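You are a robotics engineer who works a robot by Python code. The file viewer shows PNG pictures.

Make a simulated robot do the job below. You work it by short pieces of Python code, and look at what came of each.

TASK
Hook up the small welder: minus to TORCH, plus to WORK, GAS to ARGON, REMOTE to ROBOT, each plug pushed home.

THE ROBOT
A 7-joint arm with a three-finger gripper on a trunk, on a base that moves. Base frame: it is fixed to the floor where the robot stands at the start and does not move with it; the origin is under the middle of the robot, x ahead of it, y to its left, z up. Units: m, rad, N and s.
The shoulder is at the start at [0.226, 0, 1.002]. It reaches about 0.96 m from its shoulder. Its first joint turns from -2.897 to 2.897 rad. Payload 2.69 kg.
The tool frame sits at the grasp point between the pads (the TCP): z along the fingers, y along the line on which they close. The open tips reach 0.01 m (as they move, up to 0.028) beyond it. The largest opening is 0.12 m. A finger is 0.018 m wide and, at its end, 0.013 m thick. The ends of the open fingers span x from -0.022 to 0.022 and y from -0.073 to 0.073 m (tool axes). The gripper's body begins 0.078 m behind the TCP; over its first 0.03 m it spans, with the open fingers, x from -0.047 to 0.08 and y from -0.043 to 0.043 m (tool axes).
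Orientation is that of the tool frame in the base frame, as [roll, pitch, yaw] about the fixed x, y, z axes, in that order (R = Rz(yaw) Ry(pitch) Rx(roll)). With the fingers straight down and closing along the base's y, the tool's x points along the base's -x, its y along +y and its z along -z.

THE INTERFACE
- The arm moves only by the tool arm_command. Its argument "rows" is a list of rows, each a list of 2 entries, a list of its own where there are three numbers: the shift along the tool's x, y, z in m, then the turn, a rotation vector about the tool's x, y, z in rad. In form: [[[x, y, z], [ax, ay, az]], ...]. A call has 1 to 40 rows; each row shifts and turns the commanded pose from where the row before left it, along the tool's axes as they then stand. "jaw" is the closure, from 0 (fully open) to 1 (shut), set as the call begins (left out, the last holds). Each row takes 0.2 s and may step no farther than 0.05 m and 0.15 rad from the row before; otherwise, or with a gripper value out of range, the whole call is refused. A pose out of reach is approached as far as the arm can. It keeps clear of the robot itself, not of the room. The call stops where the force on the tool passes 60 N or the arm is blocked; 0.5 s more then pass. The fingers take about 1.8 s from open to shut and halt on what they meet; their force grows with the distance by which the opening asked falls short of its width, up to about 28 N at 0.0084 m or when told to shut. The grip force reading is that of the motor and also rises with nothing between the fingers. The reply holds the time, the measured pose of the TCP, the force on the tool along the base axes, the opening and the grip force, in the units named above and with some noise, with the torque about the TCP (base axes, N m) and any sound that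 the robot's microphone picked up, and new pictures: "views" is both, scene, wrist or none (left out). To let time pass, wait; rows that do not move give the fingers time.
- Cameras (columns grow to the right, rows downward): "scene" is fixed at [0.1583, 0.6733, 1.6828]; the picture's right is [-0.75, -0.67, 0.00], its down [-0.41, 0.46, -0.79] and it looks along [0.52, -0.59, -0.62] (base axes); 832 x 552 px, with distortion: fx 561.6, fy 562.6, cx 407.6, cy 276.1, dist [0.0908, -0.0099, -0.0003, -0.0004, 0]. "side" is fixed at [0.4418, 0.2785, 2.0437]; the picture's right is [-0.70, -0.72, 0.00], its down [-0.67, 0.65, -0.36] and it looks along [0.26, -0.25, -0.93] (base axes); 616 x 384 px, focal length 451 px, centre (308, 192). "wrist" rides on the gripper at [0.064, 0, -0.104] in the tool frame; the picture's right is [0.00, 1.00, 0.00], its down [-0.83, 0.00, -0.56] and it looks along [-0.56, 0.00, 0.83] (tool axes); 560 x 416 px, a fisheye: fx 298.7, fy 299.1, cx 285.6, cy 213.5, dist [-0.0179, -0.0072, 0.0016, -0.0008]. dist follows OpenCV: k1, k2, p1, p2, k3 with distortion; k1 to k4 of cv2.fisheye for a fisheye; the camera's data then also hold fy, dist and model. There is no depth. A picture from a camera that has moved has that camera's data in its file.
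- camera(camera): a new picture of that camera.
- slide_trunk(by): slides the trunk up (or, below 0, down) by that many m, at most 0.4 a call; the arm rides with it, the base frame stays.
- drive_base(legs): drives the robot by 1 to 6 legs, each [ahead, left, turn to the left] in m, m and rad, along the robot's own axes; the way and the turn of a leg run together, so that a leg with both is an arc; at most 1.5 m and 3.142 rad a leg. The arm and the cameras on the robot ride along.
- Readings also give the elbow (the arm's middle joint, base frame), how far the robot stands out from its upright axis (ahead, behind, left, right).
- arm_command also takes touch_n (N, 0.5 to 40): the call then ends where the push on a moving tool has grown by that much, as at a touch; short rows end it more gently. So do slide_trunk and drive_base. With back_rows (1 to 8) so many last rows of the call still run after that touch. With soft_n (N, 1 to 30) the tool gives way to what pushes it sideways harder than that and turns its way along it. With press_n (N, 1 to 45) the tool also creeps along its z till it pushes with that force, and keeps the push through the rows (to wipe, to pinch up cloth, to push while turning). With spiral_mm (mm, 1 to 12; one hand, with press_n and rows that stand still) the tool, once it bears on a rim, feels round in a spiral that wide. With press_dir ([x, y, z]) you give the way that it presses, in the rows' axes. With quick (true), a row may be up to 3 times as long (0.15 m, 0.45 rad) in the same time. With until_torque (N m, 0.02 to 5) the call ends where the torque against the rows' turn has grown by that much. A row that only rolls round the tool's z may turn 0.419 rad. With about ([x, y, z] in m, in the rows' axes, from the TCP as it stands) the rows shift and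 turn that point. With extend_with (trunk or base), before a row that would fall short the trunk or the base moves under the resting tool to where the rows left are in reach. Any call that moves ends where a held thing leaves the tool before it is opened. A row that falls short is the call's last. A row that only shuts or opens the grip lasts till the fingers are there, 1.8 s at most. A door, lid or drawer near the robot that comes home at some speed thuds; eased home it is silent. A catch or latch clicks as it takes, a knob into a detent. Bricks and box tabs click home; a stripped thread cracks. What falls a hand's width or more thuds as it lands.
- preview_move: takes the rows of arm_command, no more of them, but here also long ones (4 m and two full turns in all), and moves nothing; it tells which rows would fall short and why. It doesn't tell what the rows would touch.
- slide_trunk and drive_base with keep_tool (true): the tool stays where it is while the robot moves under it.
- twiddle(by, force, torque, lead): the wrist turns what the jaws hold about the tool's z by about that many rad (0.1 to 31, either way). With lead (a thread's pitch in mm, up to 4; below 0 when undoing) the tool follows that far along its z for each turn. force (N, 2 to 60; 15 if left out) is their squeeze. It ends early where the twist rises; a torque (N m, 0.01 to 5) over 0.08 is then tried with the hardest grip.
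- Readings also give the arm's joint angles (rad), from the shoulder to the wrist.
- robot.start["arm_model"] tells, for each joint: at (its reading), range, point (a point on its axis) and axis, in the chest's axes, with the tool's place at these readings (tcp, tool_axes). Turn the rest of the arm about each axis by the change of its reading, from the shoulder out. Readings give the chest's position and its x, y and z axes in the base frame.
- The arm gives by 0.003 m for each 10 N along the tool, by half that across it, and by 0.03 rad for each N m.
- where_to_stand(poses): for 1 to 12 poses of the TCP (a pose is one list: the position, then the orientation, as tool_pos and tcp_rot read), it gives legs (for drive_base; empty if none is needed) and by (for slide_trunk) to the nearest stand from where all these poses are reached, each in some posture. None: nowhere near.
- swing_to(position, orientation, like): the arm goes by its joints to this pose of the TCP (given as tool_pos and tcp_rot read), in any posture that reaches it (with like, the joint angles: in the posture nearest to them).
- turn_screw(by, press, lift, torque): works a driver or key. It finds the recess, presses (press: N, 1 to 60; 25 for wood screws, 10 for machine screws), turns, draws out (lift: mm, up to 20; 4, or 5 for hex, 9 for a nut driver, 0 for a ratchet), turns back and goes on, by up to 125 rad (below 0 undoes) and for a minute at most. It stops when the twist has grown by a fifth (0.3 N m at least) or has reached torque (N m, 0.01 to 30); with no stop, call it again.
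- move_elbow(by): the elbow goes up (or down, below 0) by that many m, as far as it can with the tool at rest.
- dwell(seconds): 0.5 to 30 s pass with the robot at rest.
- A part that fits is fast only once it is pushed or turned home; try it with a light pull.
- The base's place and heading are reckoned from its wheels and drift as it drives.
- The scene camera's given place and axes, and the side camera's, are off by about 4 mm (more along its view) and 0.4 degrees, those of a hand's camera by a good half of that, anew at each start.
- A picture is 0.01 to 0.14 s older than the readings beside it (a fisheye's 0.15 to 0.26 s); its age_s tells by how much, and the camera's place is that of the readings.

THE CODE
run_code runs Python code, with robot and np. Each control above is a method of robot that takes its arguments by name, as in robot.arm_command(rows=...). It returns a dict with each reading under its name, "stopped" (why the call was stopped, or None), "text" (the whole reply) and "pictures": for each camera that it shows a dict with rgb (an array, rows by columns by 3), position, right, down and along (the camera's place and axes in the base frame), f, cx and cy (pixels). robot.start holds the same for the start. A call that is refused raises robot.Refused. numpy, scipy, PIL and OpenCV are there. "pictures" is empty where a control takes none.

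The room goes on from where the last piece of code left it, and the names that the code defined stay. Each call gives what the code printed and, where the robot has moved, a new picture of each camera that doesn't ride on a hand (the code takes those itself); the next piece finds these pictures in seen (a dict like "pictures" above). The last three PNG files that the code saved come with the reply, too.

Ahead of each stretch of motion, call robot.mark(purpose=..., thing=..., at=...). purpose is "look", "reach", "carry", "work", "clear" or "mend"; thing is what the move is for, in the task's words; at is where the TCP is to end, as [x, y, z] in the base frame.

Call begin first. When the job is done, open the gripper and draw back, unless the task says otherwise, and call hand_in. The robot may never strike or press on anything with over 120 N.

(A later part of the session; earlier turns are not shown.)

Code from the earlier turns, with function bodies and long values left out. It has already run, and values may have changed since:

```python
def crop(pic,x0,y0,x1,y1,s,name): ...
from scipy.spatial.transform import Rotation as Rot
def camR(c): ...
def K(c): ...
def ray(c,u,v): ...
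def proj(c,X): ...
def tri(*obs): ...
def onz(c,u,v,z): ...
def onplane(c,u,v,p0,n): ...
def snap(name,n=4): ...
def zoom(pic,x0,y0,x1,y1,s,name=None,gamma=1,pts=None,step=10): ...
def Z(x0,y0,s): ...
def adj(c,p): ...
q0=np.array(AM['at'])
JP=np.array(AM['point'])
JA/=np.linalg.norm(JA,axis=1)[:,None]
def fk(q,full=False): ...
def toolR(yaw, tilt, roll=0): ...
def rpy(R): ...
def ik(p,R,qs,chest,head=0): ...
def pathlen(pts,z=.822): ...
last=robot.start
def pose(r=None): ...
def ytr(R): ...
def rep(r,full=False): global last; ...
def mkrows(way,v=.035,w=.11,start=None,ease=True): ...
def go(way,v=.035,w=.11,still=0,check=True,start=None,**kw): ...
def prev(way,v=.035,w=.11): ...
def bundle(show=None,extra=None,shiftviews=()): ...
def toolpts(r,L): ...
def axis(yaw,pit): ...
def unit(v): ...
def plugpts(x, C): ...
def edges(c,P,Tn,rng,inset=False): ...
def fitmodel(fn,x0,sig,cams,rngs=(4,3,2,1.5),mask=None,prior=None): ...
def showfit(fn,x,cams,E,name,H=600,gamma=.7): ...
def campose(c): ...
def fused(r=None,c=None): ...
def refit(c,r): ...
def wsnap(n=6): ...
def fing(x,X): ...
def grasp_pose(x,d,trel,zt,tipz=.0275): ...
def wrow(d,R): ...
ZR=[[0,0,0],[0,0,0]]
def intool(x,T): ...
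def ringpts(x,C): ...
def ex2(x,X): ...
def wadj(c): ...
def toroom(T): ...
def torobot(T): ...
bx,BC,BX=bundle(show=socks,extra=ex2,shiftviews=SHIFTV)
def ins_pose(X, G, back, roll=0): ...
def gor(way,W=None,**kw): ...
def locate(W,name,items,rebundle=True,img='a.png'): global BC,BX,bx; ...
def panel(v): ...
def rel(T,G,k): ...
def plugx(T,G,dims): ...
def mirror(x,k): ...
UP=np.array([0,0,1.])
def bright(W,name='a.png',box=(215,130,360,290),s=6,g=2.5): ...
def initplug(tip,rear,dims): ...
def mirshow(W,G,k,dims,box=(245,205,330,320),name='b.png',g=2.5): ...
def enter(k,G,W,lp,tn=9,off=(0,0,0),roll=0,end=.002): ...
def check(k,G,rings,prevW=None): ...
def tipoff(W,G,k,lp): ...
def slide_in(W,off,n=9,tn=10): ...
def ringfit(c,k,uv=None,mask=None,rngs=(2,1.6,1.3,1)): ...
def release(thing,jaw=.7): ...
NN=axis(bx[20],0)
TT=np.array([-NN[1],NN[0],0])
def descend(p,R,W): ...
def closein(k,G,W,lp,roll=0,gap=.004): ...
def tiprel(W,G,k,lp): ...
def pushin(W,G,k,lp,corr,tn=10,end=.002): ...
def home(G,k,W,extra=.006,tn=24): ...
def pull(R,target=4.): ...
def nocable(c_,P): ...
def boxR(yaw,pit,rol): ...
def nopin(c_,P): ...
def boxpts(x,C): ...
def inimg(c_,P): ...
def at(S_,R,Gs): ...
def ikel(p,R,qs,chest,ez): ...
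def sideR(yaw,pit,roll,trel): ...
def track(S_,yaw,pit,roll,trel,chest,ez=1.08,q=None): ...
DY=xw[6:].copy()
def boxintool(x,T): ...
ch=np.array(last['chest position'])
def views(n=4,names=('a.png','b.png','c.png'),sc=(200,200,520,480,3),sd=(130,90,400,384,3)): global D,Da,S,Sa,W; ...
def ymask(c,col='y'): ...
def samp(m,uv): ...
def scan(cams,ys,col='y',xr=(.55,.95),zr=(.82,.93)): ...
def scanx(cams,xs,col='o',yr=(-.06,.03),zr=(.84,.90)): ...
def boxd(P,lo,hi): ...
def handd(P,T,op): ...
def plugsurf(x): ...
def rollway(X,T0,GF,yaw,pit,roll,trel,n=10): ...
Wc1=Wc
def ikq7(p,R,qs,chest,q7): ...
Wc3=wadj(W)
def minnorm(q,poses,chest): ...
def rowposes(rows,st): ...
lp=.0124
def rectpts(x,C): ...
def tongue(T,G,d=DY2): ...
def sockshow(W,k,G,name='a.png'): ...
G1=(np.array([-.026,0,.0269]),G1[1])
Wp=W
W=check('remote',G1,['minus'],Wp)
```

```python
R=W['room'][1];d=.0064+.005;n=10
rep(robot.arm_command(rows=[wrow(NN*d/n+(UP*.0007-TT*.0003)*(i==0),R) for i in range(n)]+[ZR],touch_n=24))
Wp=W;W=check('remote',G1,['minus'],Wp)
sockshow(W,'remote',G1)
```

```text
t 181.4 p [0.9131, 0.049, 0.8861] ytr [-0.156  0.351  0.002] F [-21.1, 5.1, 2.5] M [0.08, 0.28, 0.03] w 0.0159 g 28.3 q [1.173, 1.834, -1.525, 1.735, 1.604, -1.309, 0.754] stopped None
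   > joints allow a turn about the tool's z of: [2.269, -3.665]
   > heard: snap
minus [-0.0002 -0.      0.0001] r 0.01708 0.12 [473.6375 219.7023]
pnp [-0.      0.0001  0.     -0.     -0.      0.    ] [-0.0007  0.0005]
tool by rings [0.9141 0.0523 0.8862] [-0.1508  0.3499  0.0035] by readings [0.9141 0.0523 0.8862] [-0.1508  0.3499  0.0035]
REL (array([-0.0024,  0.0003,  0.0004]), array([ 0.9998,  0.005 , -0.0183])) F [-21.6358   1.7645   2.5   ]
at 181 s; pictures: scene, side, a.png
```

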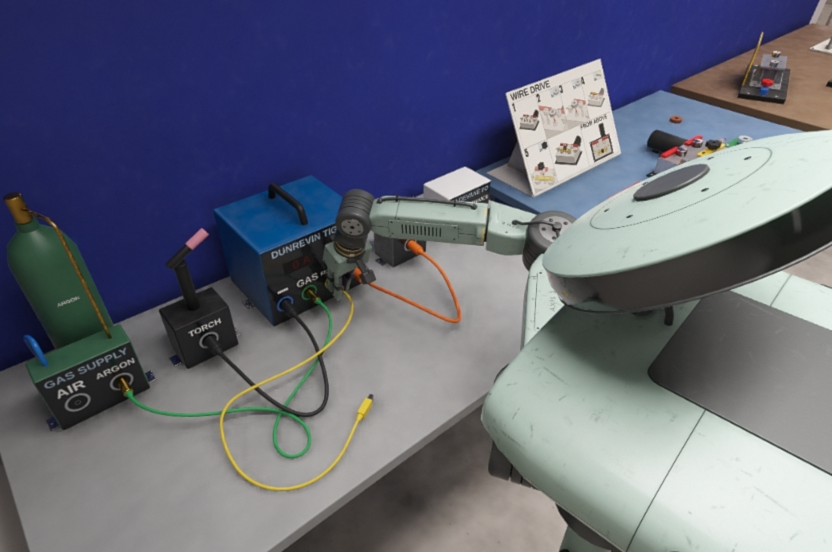

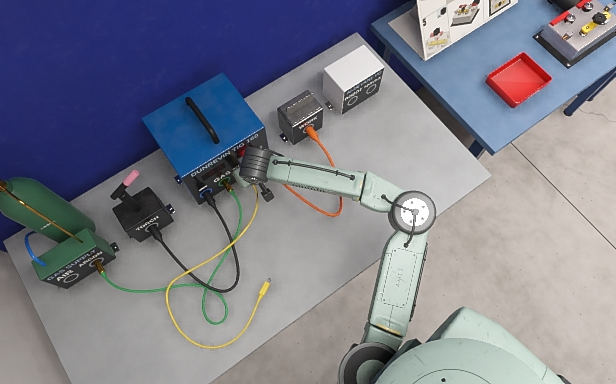

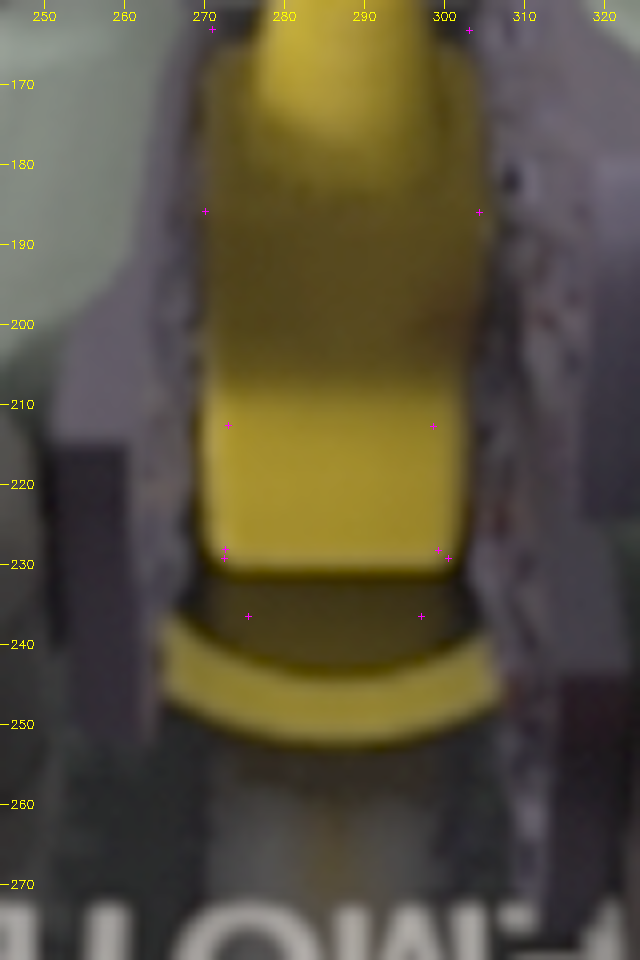

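```python
pull(W['room'][1])
Wp=W;W=check('remote',G1,['minus'],Wp)
sockshow(W,'remote',G1,'c.png')
S=snap('scene',6);D=snap('side',6);Sa=adj(S,bx[:6]);Da=adj(D,bx[6:12])
zoom(S,410,50,650,290,4,'a.png',step=20);zoom(D,310,0,560,220,4,'b.png',step=20)
print(onz(Da,491,175.5,.82),onz(Da,357,33,.82))
```

```text
t 182.5 p [0.9129, 0.0485, 0.8855] ytr [-0.156  0.369  0.004] F [6.3, 0.7, -0.7] M [-0.01, -0.03, 0.11] w 0.0159 g 27.9 q [1.189, 1.833, -1.52, 1.759, 1.587, -1.295, 0.768] stopped None
   > joints allow a turn about the tool's z of: [2.269, -3.665]
minus [-0.0002 -0.0005  0.    ] r 0.01706 0.12 [473.675  219.7116]
pnp [ 0.0003  0.     -0.0002 -0.      0.0002  0.    ] [0.0034 0.0002]
tool by rings [0.9137 0.0522 0.8854] [-0.151   0.3688  0.0052] by readings [0.9138 0.0519 0.8853] [-0.1512  0.3688  0.0051]
REL (array([-0.0026,  0.0002,  0.0002]), array([1.    , 0.0047, 0.0006])) F [ 6.1151  1.669  -0.7   ]
[ 0.4434 -0.4724  0.82  ] [ 1.0771 -0.572   0.82  ]
at 183 s; pictures: scene, side, c.png, a.png, b.png
```

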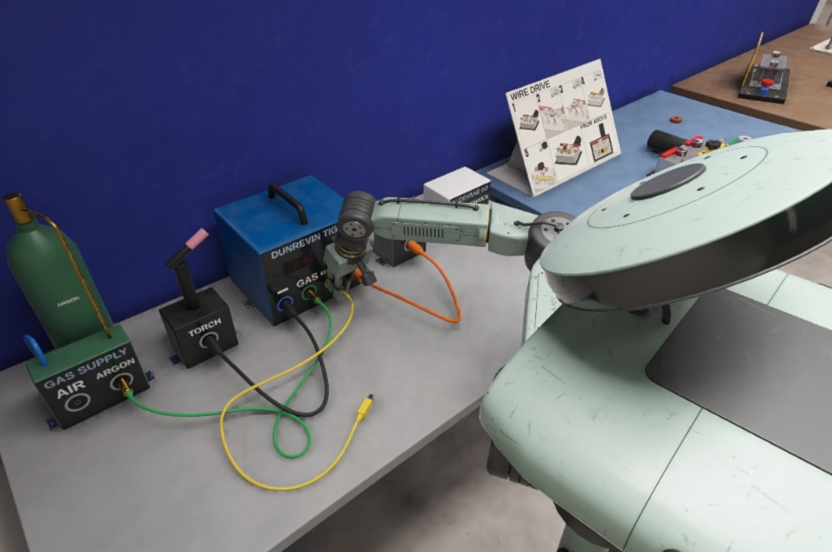

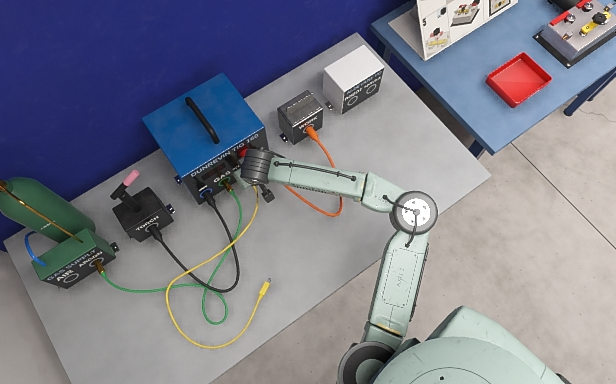

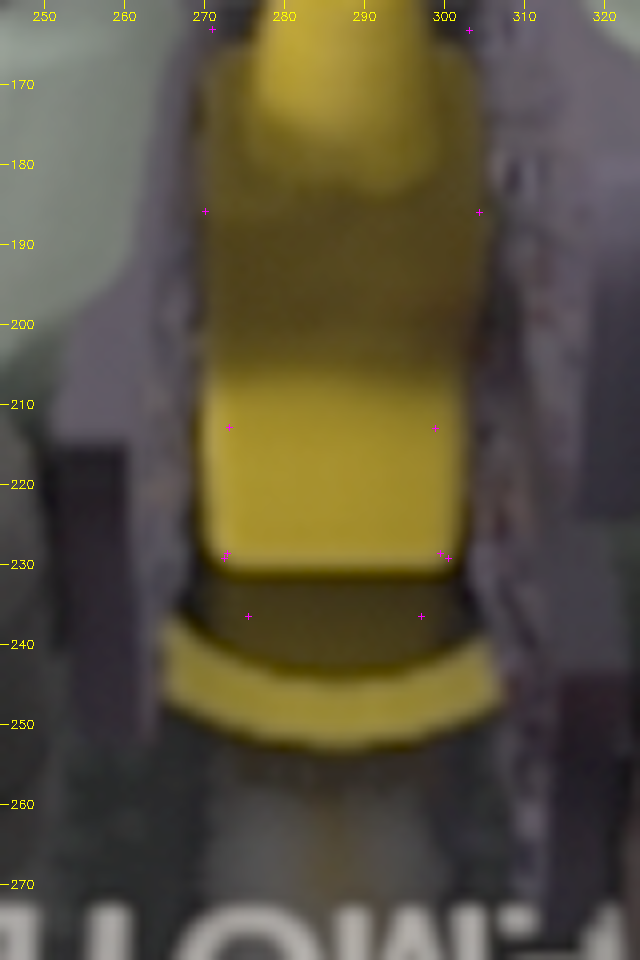

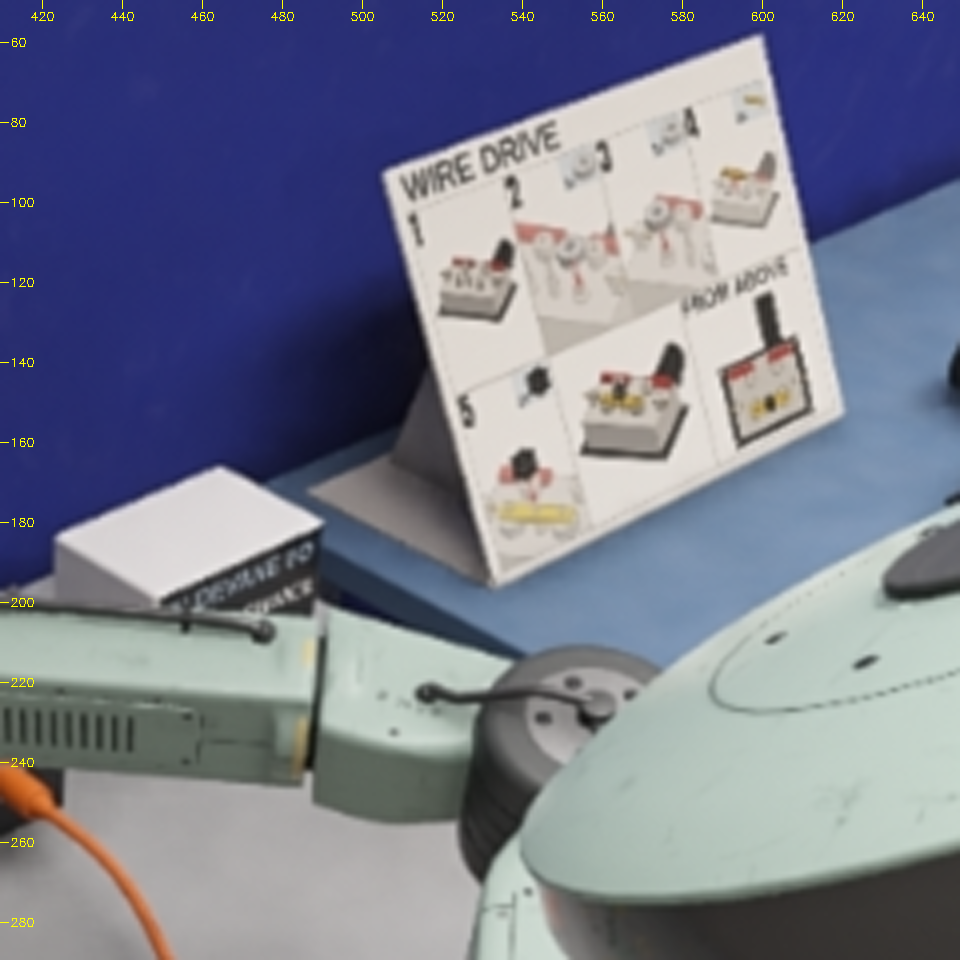

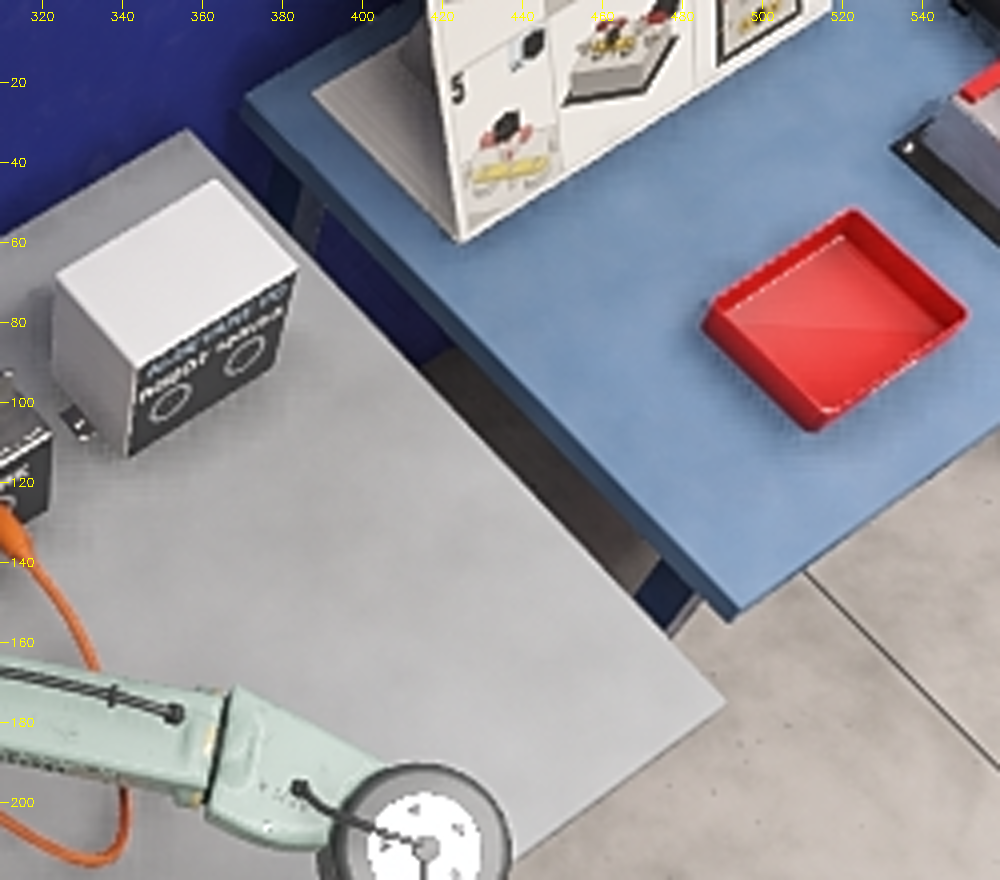

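```python
print(tri((Sa,486.2,172.3),(Da,387.3,22.7)),tri((Sa,533.3,196),(Da,424.8,60)))
zb=tri((Sa,533.3,196),(Da,424.8,60))[0][2]
print(onz(Da,494.5,152,zb),onz(Da,371,23.5,zb),onz(Da,485,80,zb),onz(Da,512,107,zb))
# y2 pose
x0=np.r_[0.672,0.213,0.827,-1.35,0,0,DY]
x,sd,E,rms=fitmodel(boxpts,x0,[.005,.005,.0005,.2,.01,.1]+[.0001]*6,[Sa,Da],(4,3,3,2,1.5));print(x,sd,rms);XY2=x
showfit(boxpts,x,[Sa,Da],E,'a.png')
q=np.array(last['joint angles'])
p,R,e=grasp_pose(x,.027,.15,.8215);print(p,e)
Gs2=R.T@(x[:3]-p);print(Gs2)
o=minnorm(q,rowposes(mkrows([(p+[0,0,.08],R),(p,R)],start=W['room']),W['room']),ch);qg=o[-1][0];print(qg)
def carrysim(q,T0,way,ch0,ch1,show=3):
    ps=rowposes(mkrows(way,start=T0),T0);n=len(ps);out=[]
    for i,t in enumerate(ps):
        c=ch0+(np.array(ch1)-ch0)*np.clip((t[0][1]-T0[0][1])/(ps[-1][0][1]-T0[0][1]),0,1);q,pts=minnorm(q,[t],c)[0];out.append((q,pts))
    for q,pts in out[::-show][::-1]: print(np.round(q,2),np.round(pts[3],3),np.round(pts[5],3))
    return out
for cy,cx in((-.2,.2),(-.35,.18)):
    print(cy)
    way=[(p+[0,0,.1],R),at([.80,-.33,.95],sideR(-.156,0,0.3,.15),Gs2),at(BX['robot'],sideR(-.156,0,1.571,.15),Gs2)]
    carrysim(qg,(p,R),way,ch,[cx,cy,1.0],4)
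```

```text
(array([ 1.0329, -0.6745,  0.8232]), [array([-0.05,  0.01]), array([0.09, 0.04])]) (array([ 0.8445, -0.6463,  0.8245]), [array([0.01, 0.01]), array([0.03, 0.04])])
[ 0.4827 -0.5387  0.8245] [ 1.0689 -0.6317  0.8245] [ 0.6595 -0.7237  0.8245] [ 0.5393 -0.7033  0.8245]
[ 0.6737  0.2089  0.828  -1.2487 -0.0058  0.2268  0.0125  0.0138  0.0348  0.0079  0.0116  0.0124] [0.0003 0.0003 0.0006 0.0086 0.0108 0.0266 0.0003 0.0001 0.0001 0.0001 0.0001 0.0001] 0.5956862492128522
[0.6641 0.2378 0.8519] 0.02399707501165876
[-0.0267 -0.      0.028 ]
[ 1.0795  2.1678 -1.5047  2.4013  1.9513 -1.2997  2.5259]
-0.2
[ 1.2   2.21 -1.2   2.29  2.17 -1.49  2.36] [ 0.477 -0.05   1.227] [0.651 0.265 1.187]
[ 1.31  2.06 -1.14  2.28  2.07 -1.52  2.03] [ 0.449 -0.159  1.184] [0.647 0.143 1.196]
[ 1.39  1.89 -1.14  2.16  1.98 -1.57  1.57] [ 0.414 -0.321  1.127] [ 0.663 -0.068  1.2  ]
[ 1.4   1.76 -1.16  1.96  1.92 -1.61  1.09] [ 0.401 -0.459  1.082] [ 0.691 -0.278  1.199]
[ 1.34  1.68 -1.15  1.76  1.92 -1.65  0.7 ] [ 0.414 -0.52   1.053] [ 0.724 -0.396  1.195]
[ 1.34  1.44 -1.11  1.61  2.06 -1.55  0.57] [ 0.414 -0.533  0.969] [ 0.738 -0.499  1.126]
[ 1.29  1.18 -1.08  1.44  2.2  -1.49  0.4 ] [ 0.423 -0.516  0.879] [ 0.759 -0.566  1.002]
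[ 1.19  0.98 -1.01  1.21  2.37 -1.51  0.22] [ 0.443 -0.477  0.816] [ 0.784 -0.586  0.869]
-0.35
[ 1.2   2.21 -1.2   2.29  2.17 -1.49  2.36] [ 0.477 -0.05   1.227] [0.651 0.265 1.187]
[ 1.23  2.1  -1.16  2.26  2.09 -1.5   2.08] [ 0.465 -0.17   1.195] [0.647 0.143 1.196]
[ 1.22  1.98 -1.18  2.16  2.   -1.5   1.73] [ 0.456 -0.362  1.156] [ 0.663 -0.068  1.2  ]
[ 1.18  1.87 -1.21  2.01  1.94 -1.51  1.36] [ 0.455 -0.54   1.118] [ 0.691 -0.278  1.199]
[ 1.12  1.77 -1.21  1.86  1.92 -1.51  1.  ] [ 0.465 -0.624  1.085] [ 0.724 -0.396  1.195]
[ 1.18  1.48 -1.17  1.81  1.98 -1.33  0.86] [ 0.447 -0.659  0.983] [ 0.738 -0.499  1.126]
[ 1.19  1.15 -1.16  1.71  2.08 -1.2   0.62] [ 0.434 -0.645  0.865] [ 0.759 -0.566  1.002]
[ 1.12  0.87 -1.1   1.51  2.24 -1.19  0.34] [ 0.433 -0.593  0.781] [ 0.784 -0.586  0.869]
at 183 s; pictures: a.png
```

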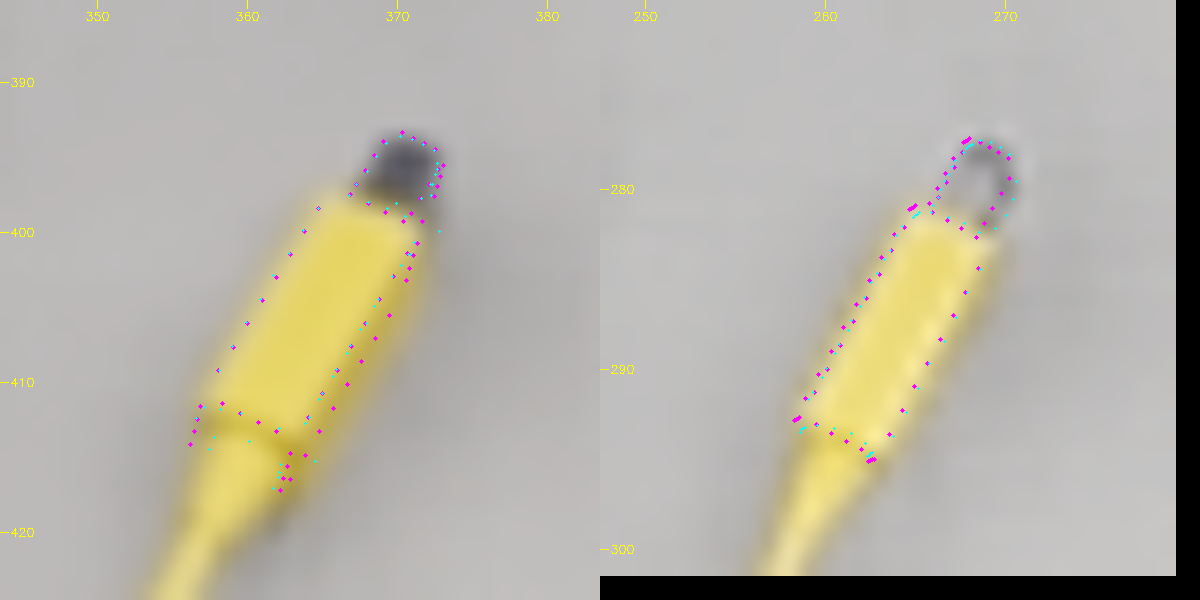

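```python
def frames(q,chest):
    R=np.eye(3);t=np.zeros(3);o=[]
    for i in range(7):
        o.append((R@JP[i]+t+chest,R@JA[i]))
        Ri=Rot.from_rotvec(JA[i]*(q[i]-q0[i])).as_matrix();t=t+R@(JP[i]-Ri@JP[i]);R=R@Ri
    return o
def circ(c,a,r,n=36):
    u=np.cross(a,[.3,.2,1.]);u/=np.linalg.norm(u);v=np.cross(a,u);t=np.linspace(0,2*np.pi,n,endpoint=False)
    return c+r*(np.cos(t)[:,None]*u+np.sin(t)[:,None]*v)
def rm(P): return np.array([toroom((p,np.eye(3)))[0] for p in P])
F=frames(last['joint angles'],np.array(last['chest position']))
c6,a6=F[5];c4,a4=F[3];c7,a7=F[6];print(c6,a6,a7)
P=rm(np.r_[circ(c6+a6*.042,a6,.034),circ(c6-a6*.042,a6,.034),circ(c6,a6,.038),circ(c4+a4*.05,a4,.045),circ(c4-a4*.05,a4,.045)])
zoom(S,310,170,410,290,8,'a.png',gamma=.6,pts=proj(Sa,P));zoom(D,220,130,300,210,11,'b.png',gamma=.6,pts=proj(Da,P));zoom(S,480,190,590,290,8,'c.png',gamma=.6,pts=proj(Sa,P))
```

```text
[0.8283 0.061  1.1052] [ 0.5282 -0.8121  0.2482] [ 0.3583 -0.0519 -0.9322]
at 183 s; pictures: a.png, b.png, c.png
```

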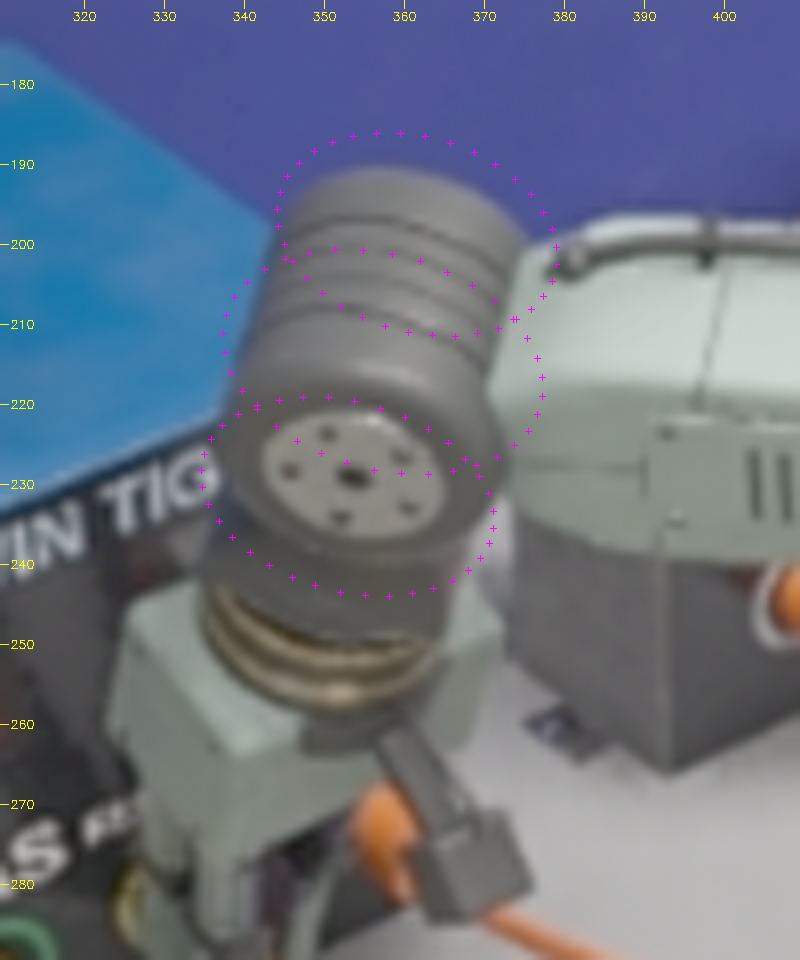

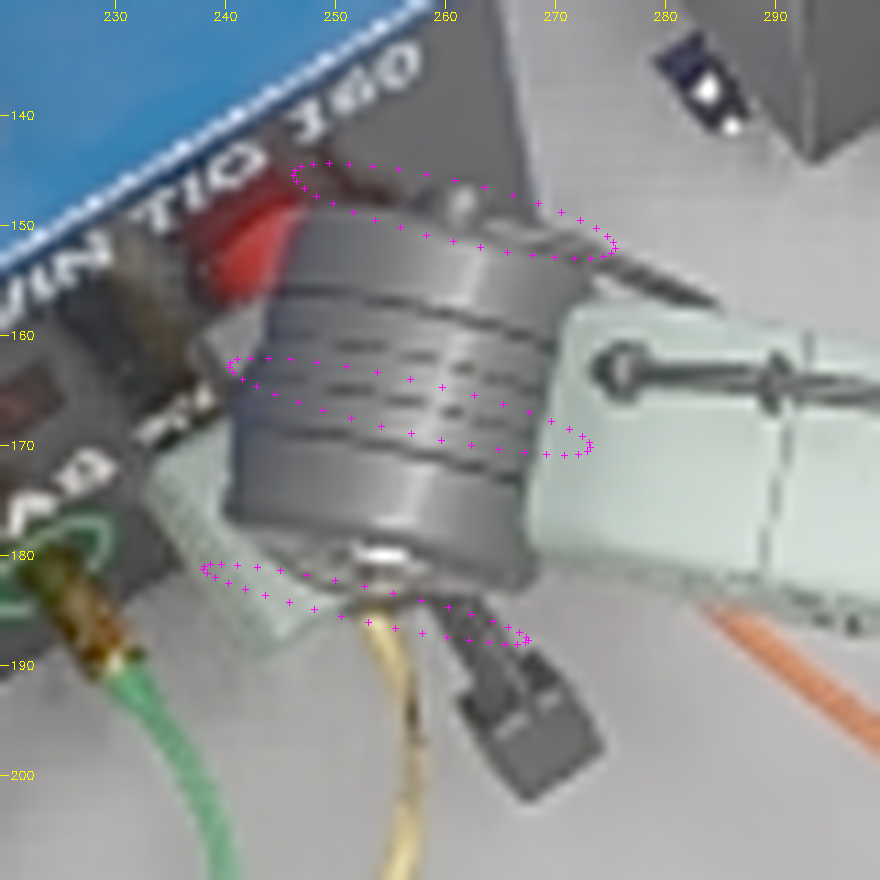

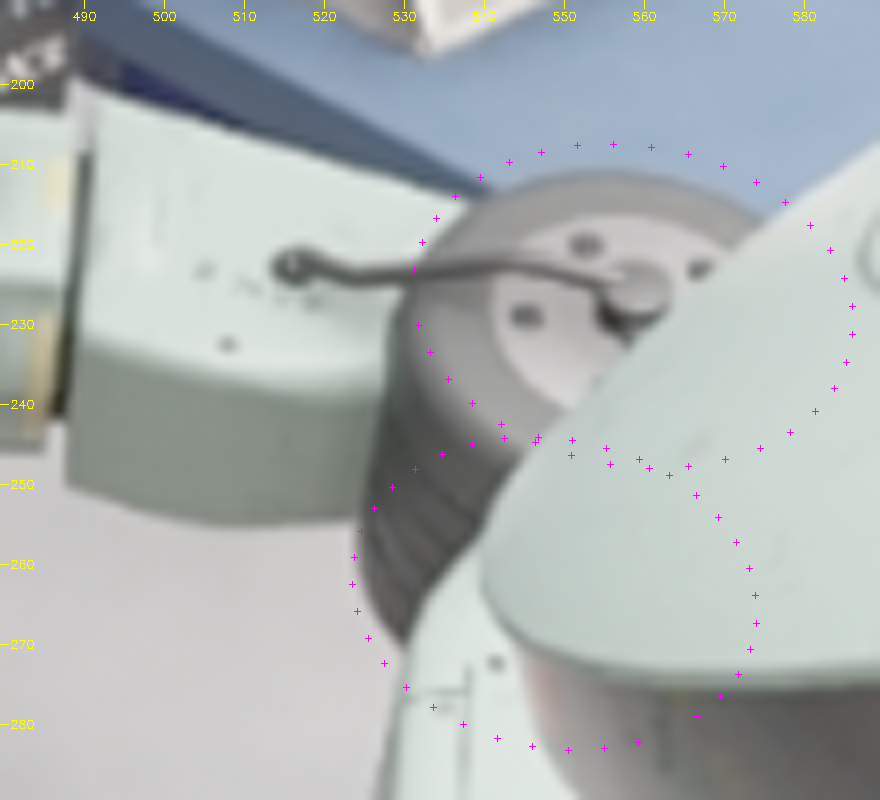

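```python
XY2[2]=.8275;XY2[4]=0;XY2[5]=0
p,R,e=grasp_pose(XY2,.028,.16,.8215)
ex=release('REMOTE plug of the yellow lead',.76)
robot.mark(purpose='reach',thing='ROBOT plug of the yellow lead',at=torobot((p,R))[0].tolist())
gor([ex,(np.array([.80,.13,.96]),toolR(-.65,.25)),(p+[0.01,-.008,.075],R),(p+[0,0,.045],R)],v=.03,w=.12,still=2)
W=wsnap(6);Wc=wadj(W);S=snap('scene',6);D=snap('side',6);Sa=adj(S,bx[:6]);Da=adj(D,bx[6:12])
x0=np.r_[XY2[:6],.0136,.0155,.035,.0078,.012,.0124]
x,sd,E,rms=fitmodel(boxpts,x0,[.004,.004,.0003,.1,.01,.15]+[.0002]*6,[Wc],(6,4,3,2,1.5));print(x,sd,rms);XY2b=x
showfit(boxpts,x,[Wc],E,'a.png');zoom(W,0,0,560,416,2,'b.png',gamma=.8,step=20);zoom(D,215,140,285,200,12,'c.png',gamma=.7)
```

```text
t 183.7 p [0.9115, 0.0485, 0.8849] ytr [-0.154  0.37   0.006] F [0.4, -0.7, 0.8] M [0.02, 0.01, 0.02] w 0.0292 g 0.2 q [1.19, 1.829, -1.518, 1.759, 1.587, -1.295, 0.764] stopped None
   > mean force: [0.34, 0.48, 0.06]
   > joints allow a turn about the tool's z of: [2.269, -3.665]
t 187.0 p [0.6621, 0.2409, 0.8965] ytr [-1.26   0.167 -0.008] F [-0.9, 0.3, -0.4] M [-0.02, 0.0, 0.01] w 0.0292 g 0.0 q [1.04, 1.939, -1.293, 2.361, 1.943, -1.642, 2.613] stopped None
   > mean force: [0.04, 0.34, -0.57]
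   > joints allow a turn about the tool's z of: [0.349, -5.585]
[ 0.6734  0.2099  0.8275 -1.2419  0.0032  0.0269  0.0136  0.0155  0.0351  0.0078  0.012   0.0124] [0.0001 0.0003 0.0003 0.0028 0.009  0.0137 0.0001 0.0002 0.0002 0.0001 0.0002 0.0002] 0.30737955116182947
at 187 s; pictures: scene, side, a.png, b.png, c.png
```

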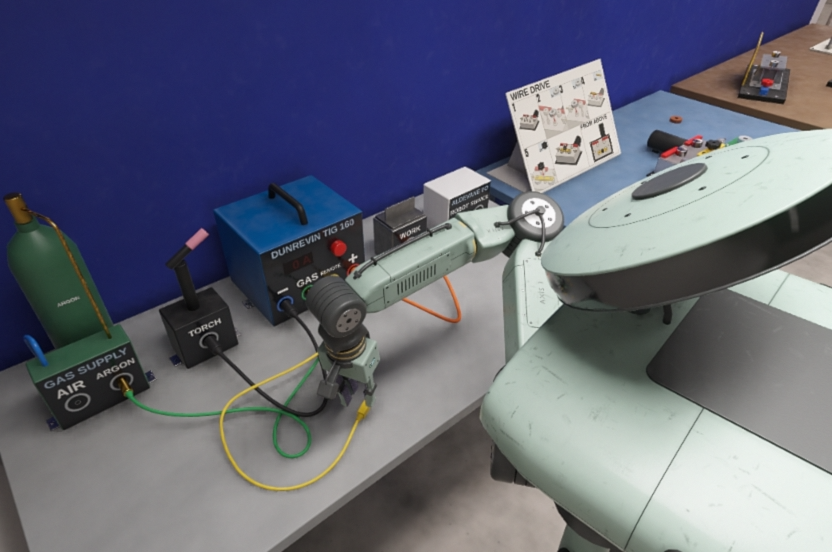

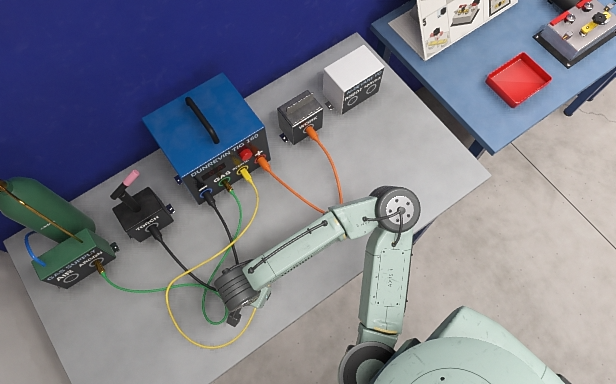

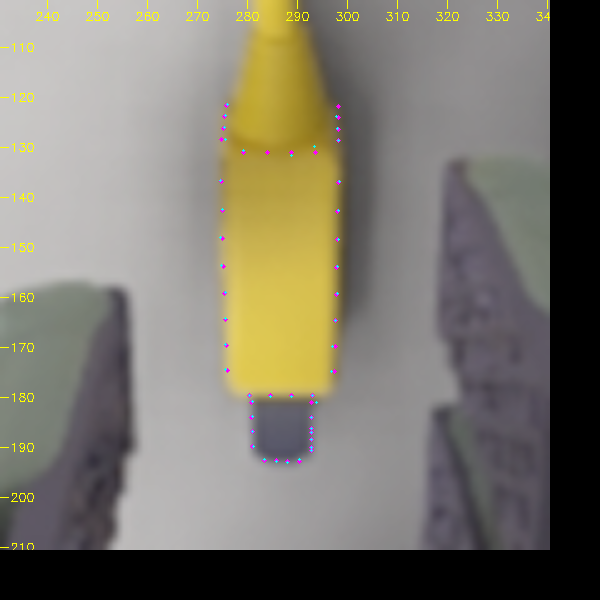

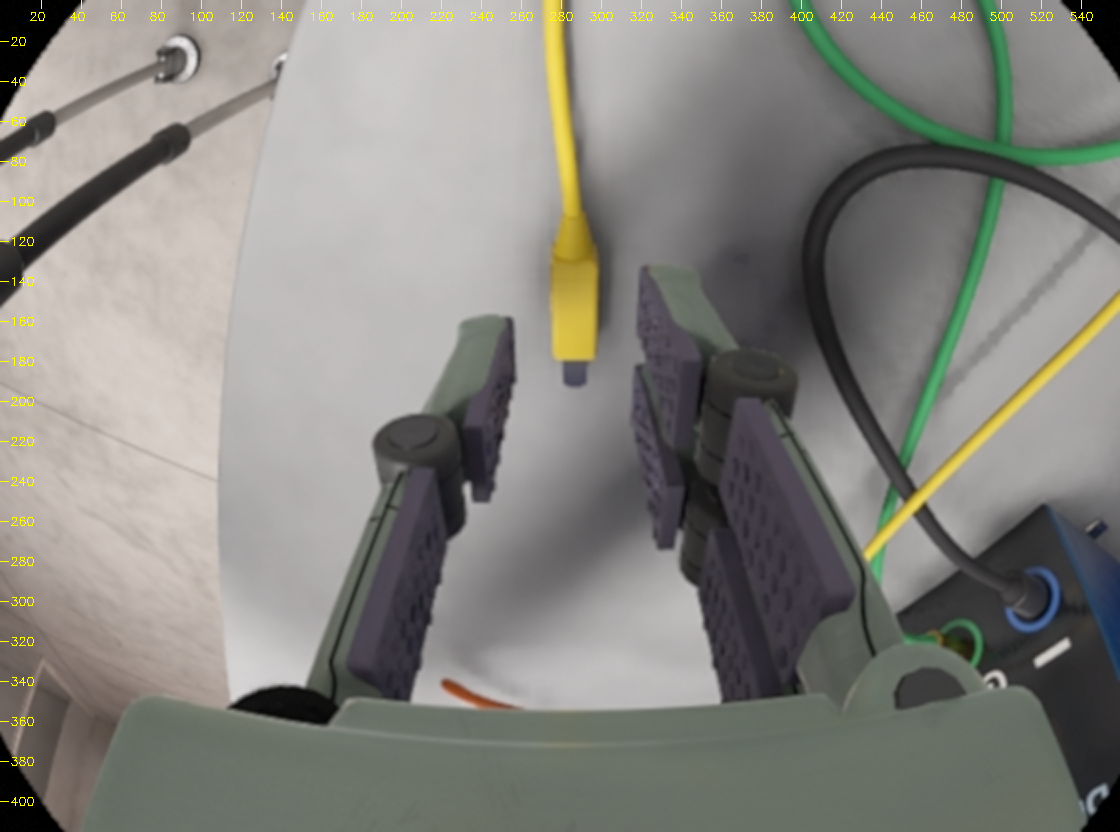

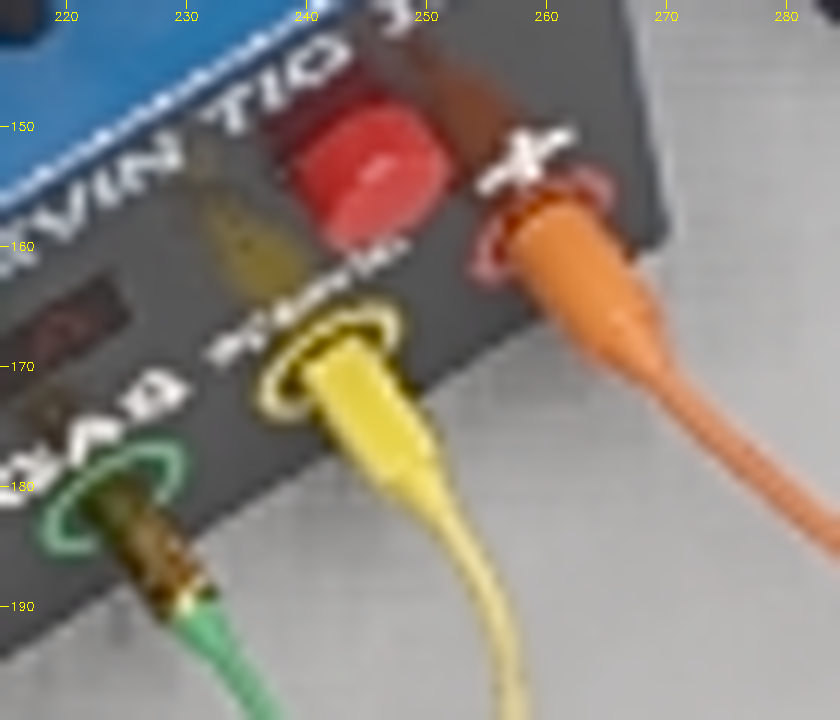

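```python
XY2b[4]=0;Wh=Wc
p,R,e=grasp_pose(XY2b,.028,.16,.8222)
descend(p,R,W)
T=toroom(fused());print('zt',(T[0]+T[1]@[.022,0,.0275])[2],boxintool(XY2b,T)[0])
g=boxintool(XY2b,T)[0]
if abs(g[1])<.003 and -.030<g[0]<-.0245 and g[2]<.031:
    rep(robot.arm_command(rows=[ZR]*2,jaw=1))
W=wsnap(6);Wc=wadj(W);T=toroom(W['tool'])
x,sd,E,rms=fitmodel(boxpts,XY2b,[.002,.002,.0003,.05,.01,.02]+[.0001]*6,[Wc],(6,4,3,2,1.5));print(x,sd,rms);GB2=boxintool(x,T);print(GB2)
showfit(boxpts,x,[Wc],E,'a.png')
```

```text
t 189.8 p [0.6629, 0.2381, 0.8545] ytr [-1.251  0.162  0.002] F [0.9, 0.5, -0.5] M [0.01, -0.01, 0.02] w 0.0292 g 0.0 q [1.03, 1.89, -1.403, 2.407, 1.827, -1.585, 2.635] stopped None
   > joints allow a turn about the tool's z of: [0.349, -5.585]
zt 0.8235769727631369 [-0.0276 -0.0001  0.0316]
[ 0.6735  0.2095  0.8276 -1.2405 -0.0217  0.0084  0.0137  0.0155  0.035   0.0078  0.012   0.0124] [0.0002 0.0003 0.0003 0.0031 0.0074 0.0123 0.0001 0.0001 0.0001 0.0001 0.0001 0.0001] 0.3815181699235845
(array([-0.0279, -0.0005,  0.0317]), array([[-0.9831,  0.004 , -0.1829],
       [ 0.0051,  1.    , -0.0058],
       [ 0.1829, -0.0066, -0.9831]]))
at 190 s; pictures: scene, side, a.png
```

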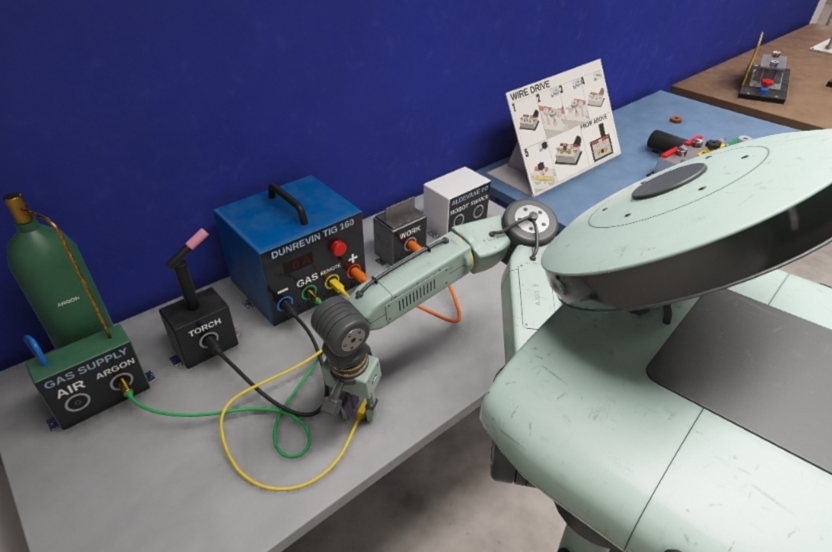

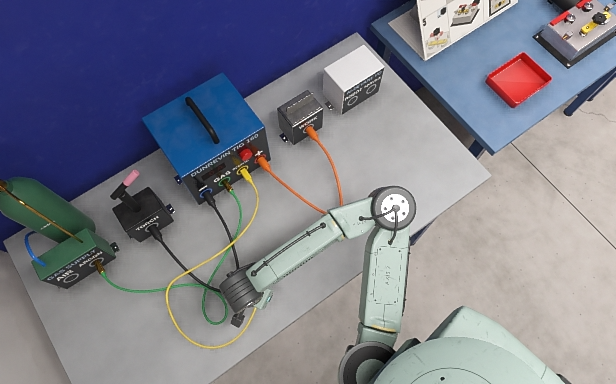

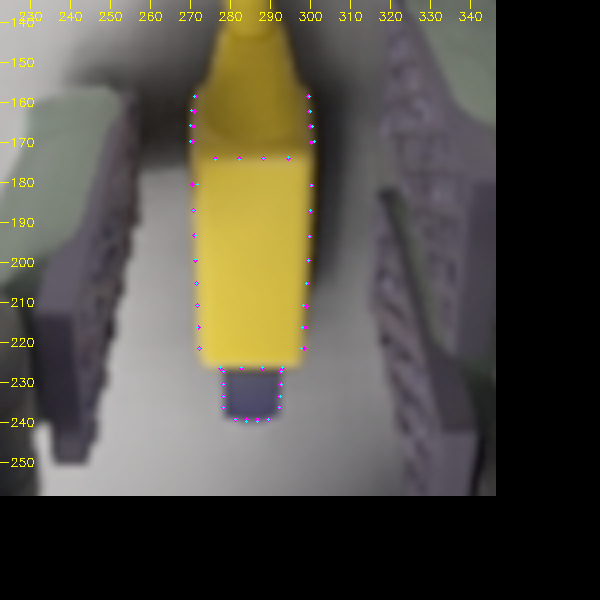

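```python
Wh2=Wc
x,sd,E,rms=fitmodel(boxpts,x,[.002,.002,.002,.05,.05,.05]+[.0005]*6,[Wh,Wh2],(3,2,1.5));print(x,sd,rms);XY2c=x
rep(robot.arm_command(rows=[wrow([0,0,-.0018],T[1])]+[ZR]*5,jaw=1))
W=wsnap(6);Wc=wadj(W);T=toroom(W['tool']);print('zt',(T[0]+T[1]@[.022,0,.0275])[2])
x,sd,E,rms=fitmodel(boxpts,XY2c,[.002,.002,.0002,.05,.01,.02]+[.0001]*6,[Wc],(6,4,3,2,1.5));print(x,sd,rms);GB2=boxintool(x,T);print(GB2,boxintool(XY2c,T))
showfit(boxpts,x,[Wc],E,'a.png');Wg2=W
```

```text
[ 0.6727  0.2117  0.8296 -1.2409 -0.0526  0.009   0.0134  0.0153  0.0351  0.0077  0.0122  0.0127] [0.0002 0.0005 0.0006 0.0024 0.0154 0.0102 0.0001 0.0005 0.0004 0.0001 0.0005 0.0004] 0.3547468682361089
t 191.1 p [0.6638, 0.2396, 0.8508] ytr [-1.251  0.162  0.002] F [0.3, -0.2, -0.4] M [-0.02, -0.04, 0.01] w 0.0142 g 28.2 q [1.026, 1.888, -1.41, 2.405, 1.82, -1.583, 2.637] stopped None
   > mean force: [0.01, 0.31, -0.03]
   > joints allow a turn about the tool's z of: [0.349, -5.585]
zt 0.8209962313973357
[ 0.6741  0.2122  0.8296 -1.2305 -0.0633 -0.0093  0.0134  0.0153  0.0351  0.0077  0.0122  0.0127] [0.0001 0.0002 0.0002 0.0041 0.006  0.0164 0.0001 0.0001 0.0001 0.0001 0.0001 0.0001] 0.4045345423482992
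(array([-0.0268, -0.0003,  0.0268]), array([[-0.9745,  0.0178, -0.2235],
       [ 0.0153,  0.9998,  0.0126],
       [ 0.2237,  0.0089, -0.9746]])) (array([-0.0268, -0.0018,  0.0268]), array([[-0.977 ,  0.0036, -0.2133],
       [ 0.0051,  1.    , -0.0064],
       [ 0.2133, -0.0073, -0.977 ]]))
at 191 s; pictures: scene, side, a.png
```

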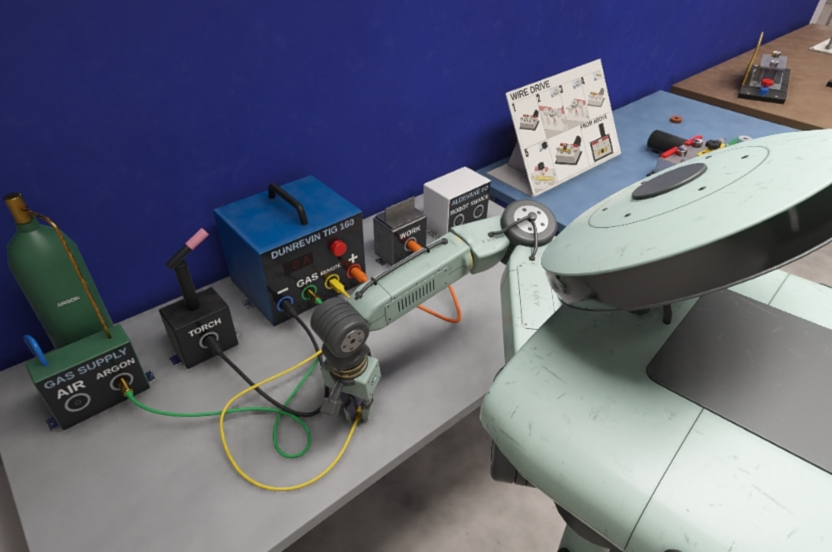

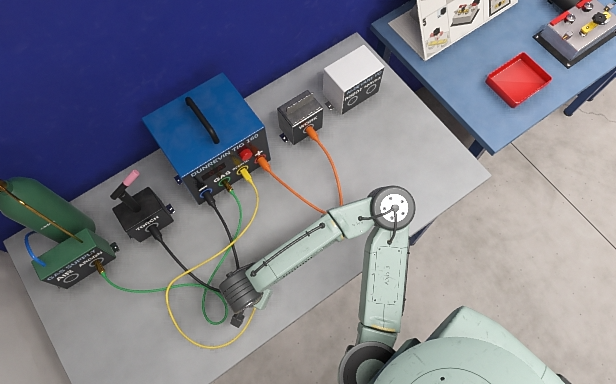

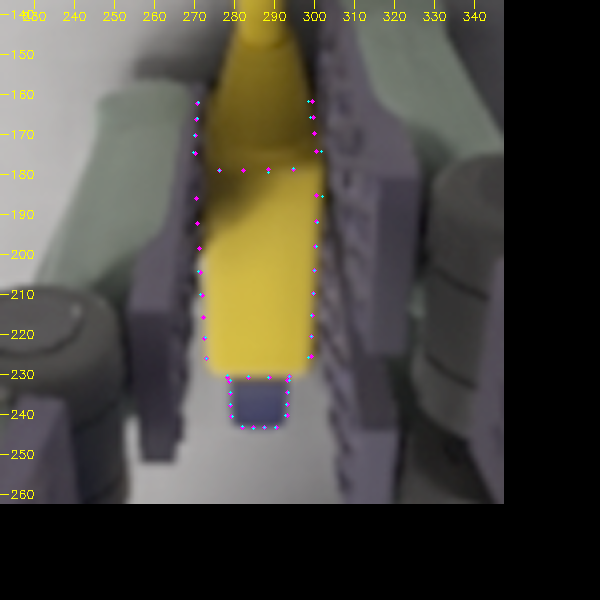

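```python
G2s=np.array([-.0274,-.0002,.028]);tr2=.185
robot.mark(purpose='carry',thing='ROBOT plug of the yellow lead',at=torobot(at(BX['robot']-NN*.016,sideR(bx[20],0,1.55,tr2),G2s))[0].tolist())
R1=toolR(-1.15,.17)
gor([(T[0]+[0.004,-.01,.07],T[1]),(np.array([.77,.15,1.0]),R1)],W,v=.028)
views(names=('a.png',None,None))
```

```text
t 193.4 p [0.7682, 0.1475, 0.999] ytr [-1.151  0.165  0.004] F [-0.6, 0.3, -0.7] M [-0.05, -0.01, 0.01] w 0.0142 g 27.8 q [1.115, 1.936, -1.189, 1.936, 1.908, -1.848, 2.056] stopped None
   > joints allow a turn about the tool's z of: [0.873, -5.061]
at 193 s; pictures: scene, side, a.png
```

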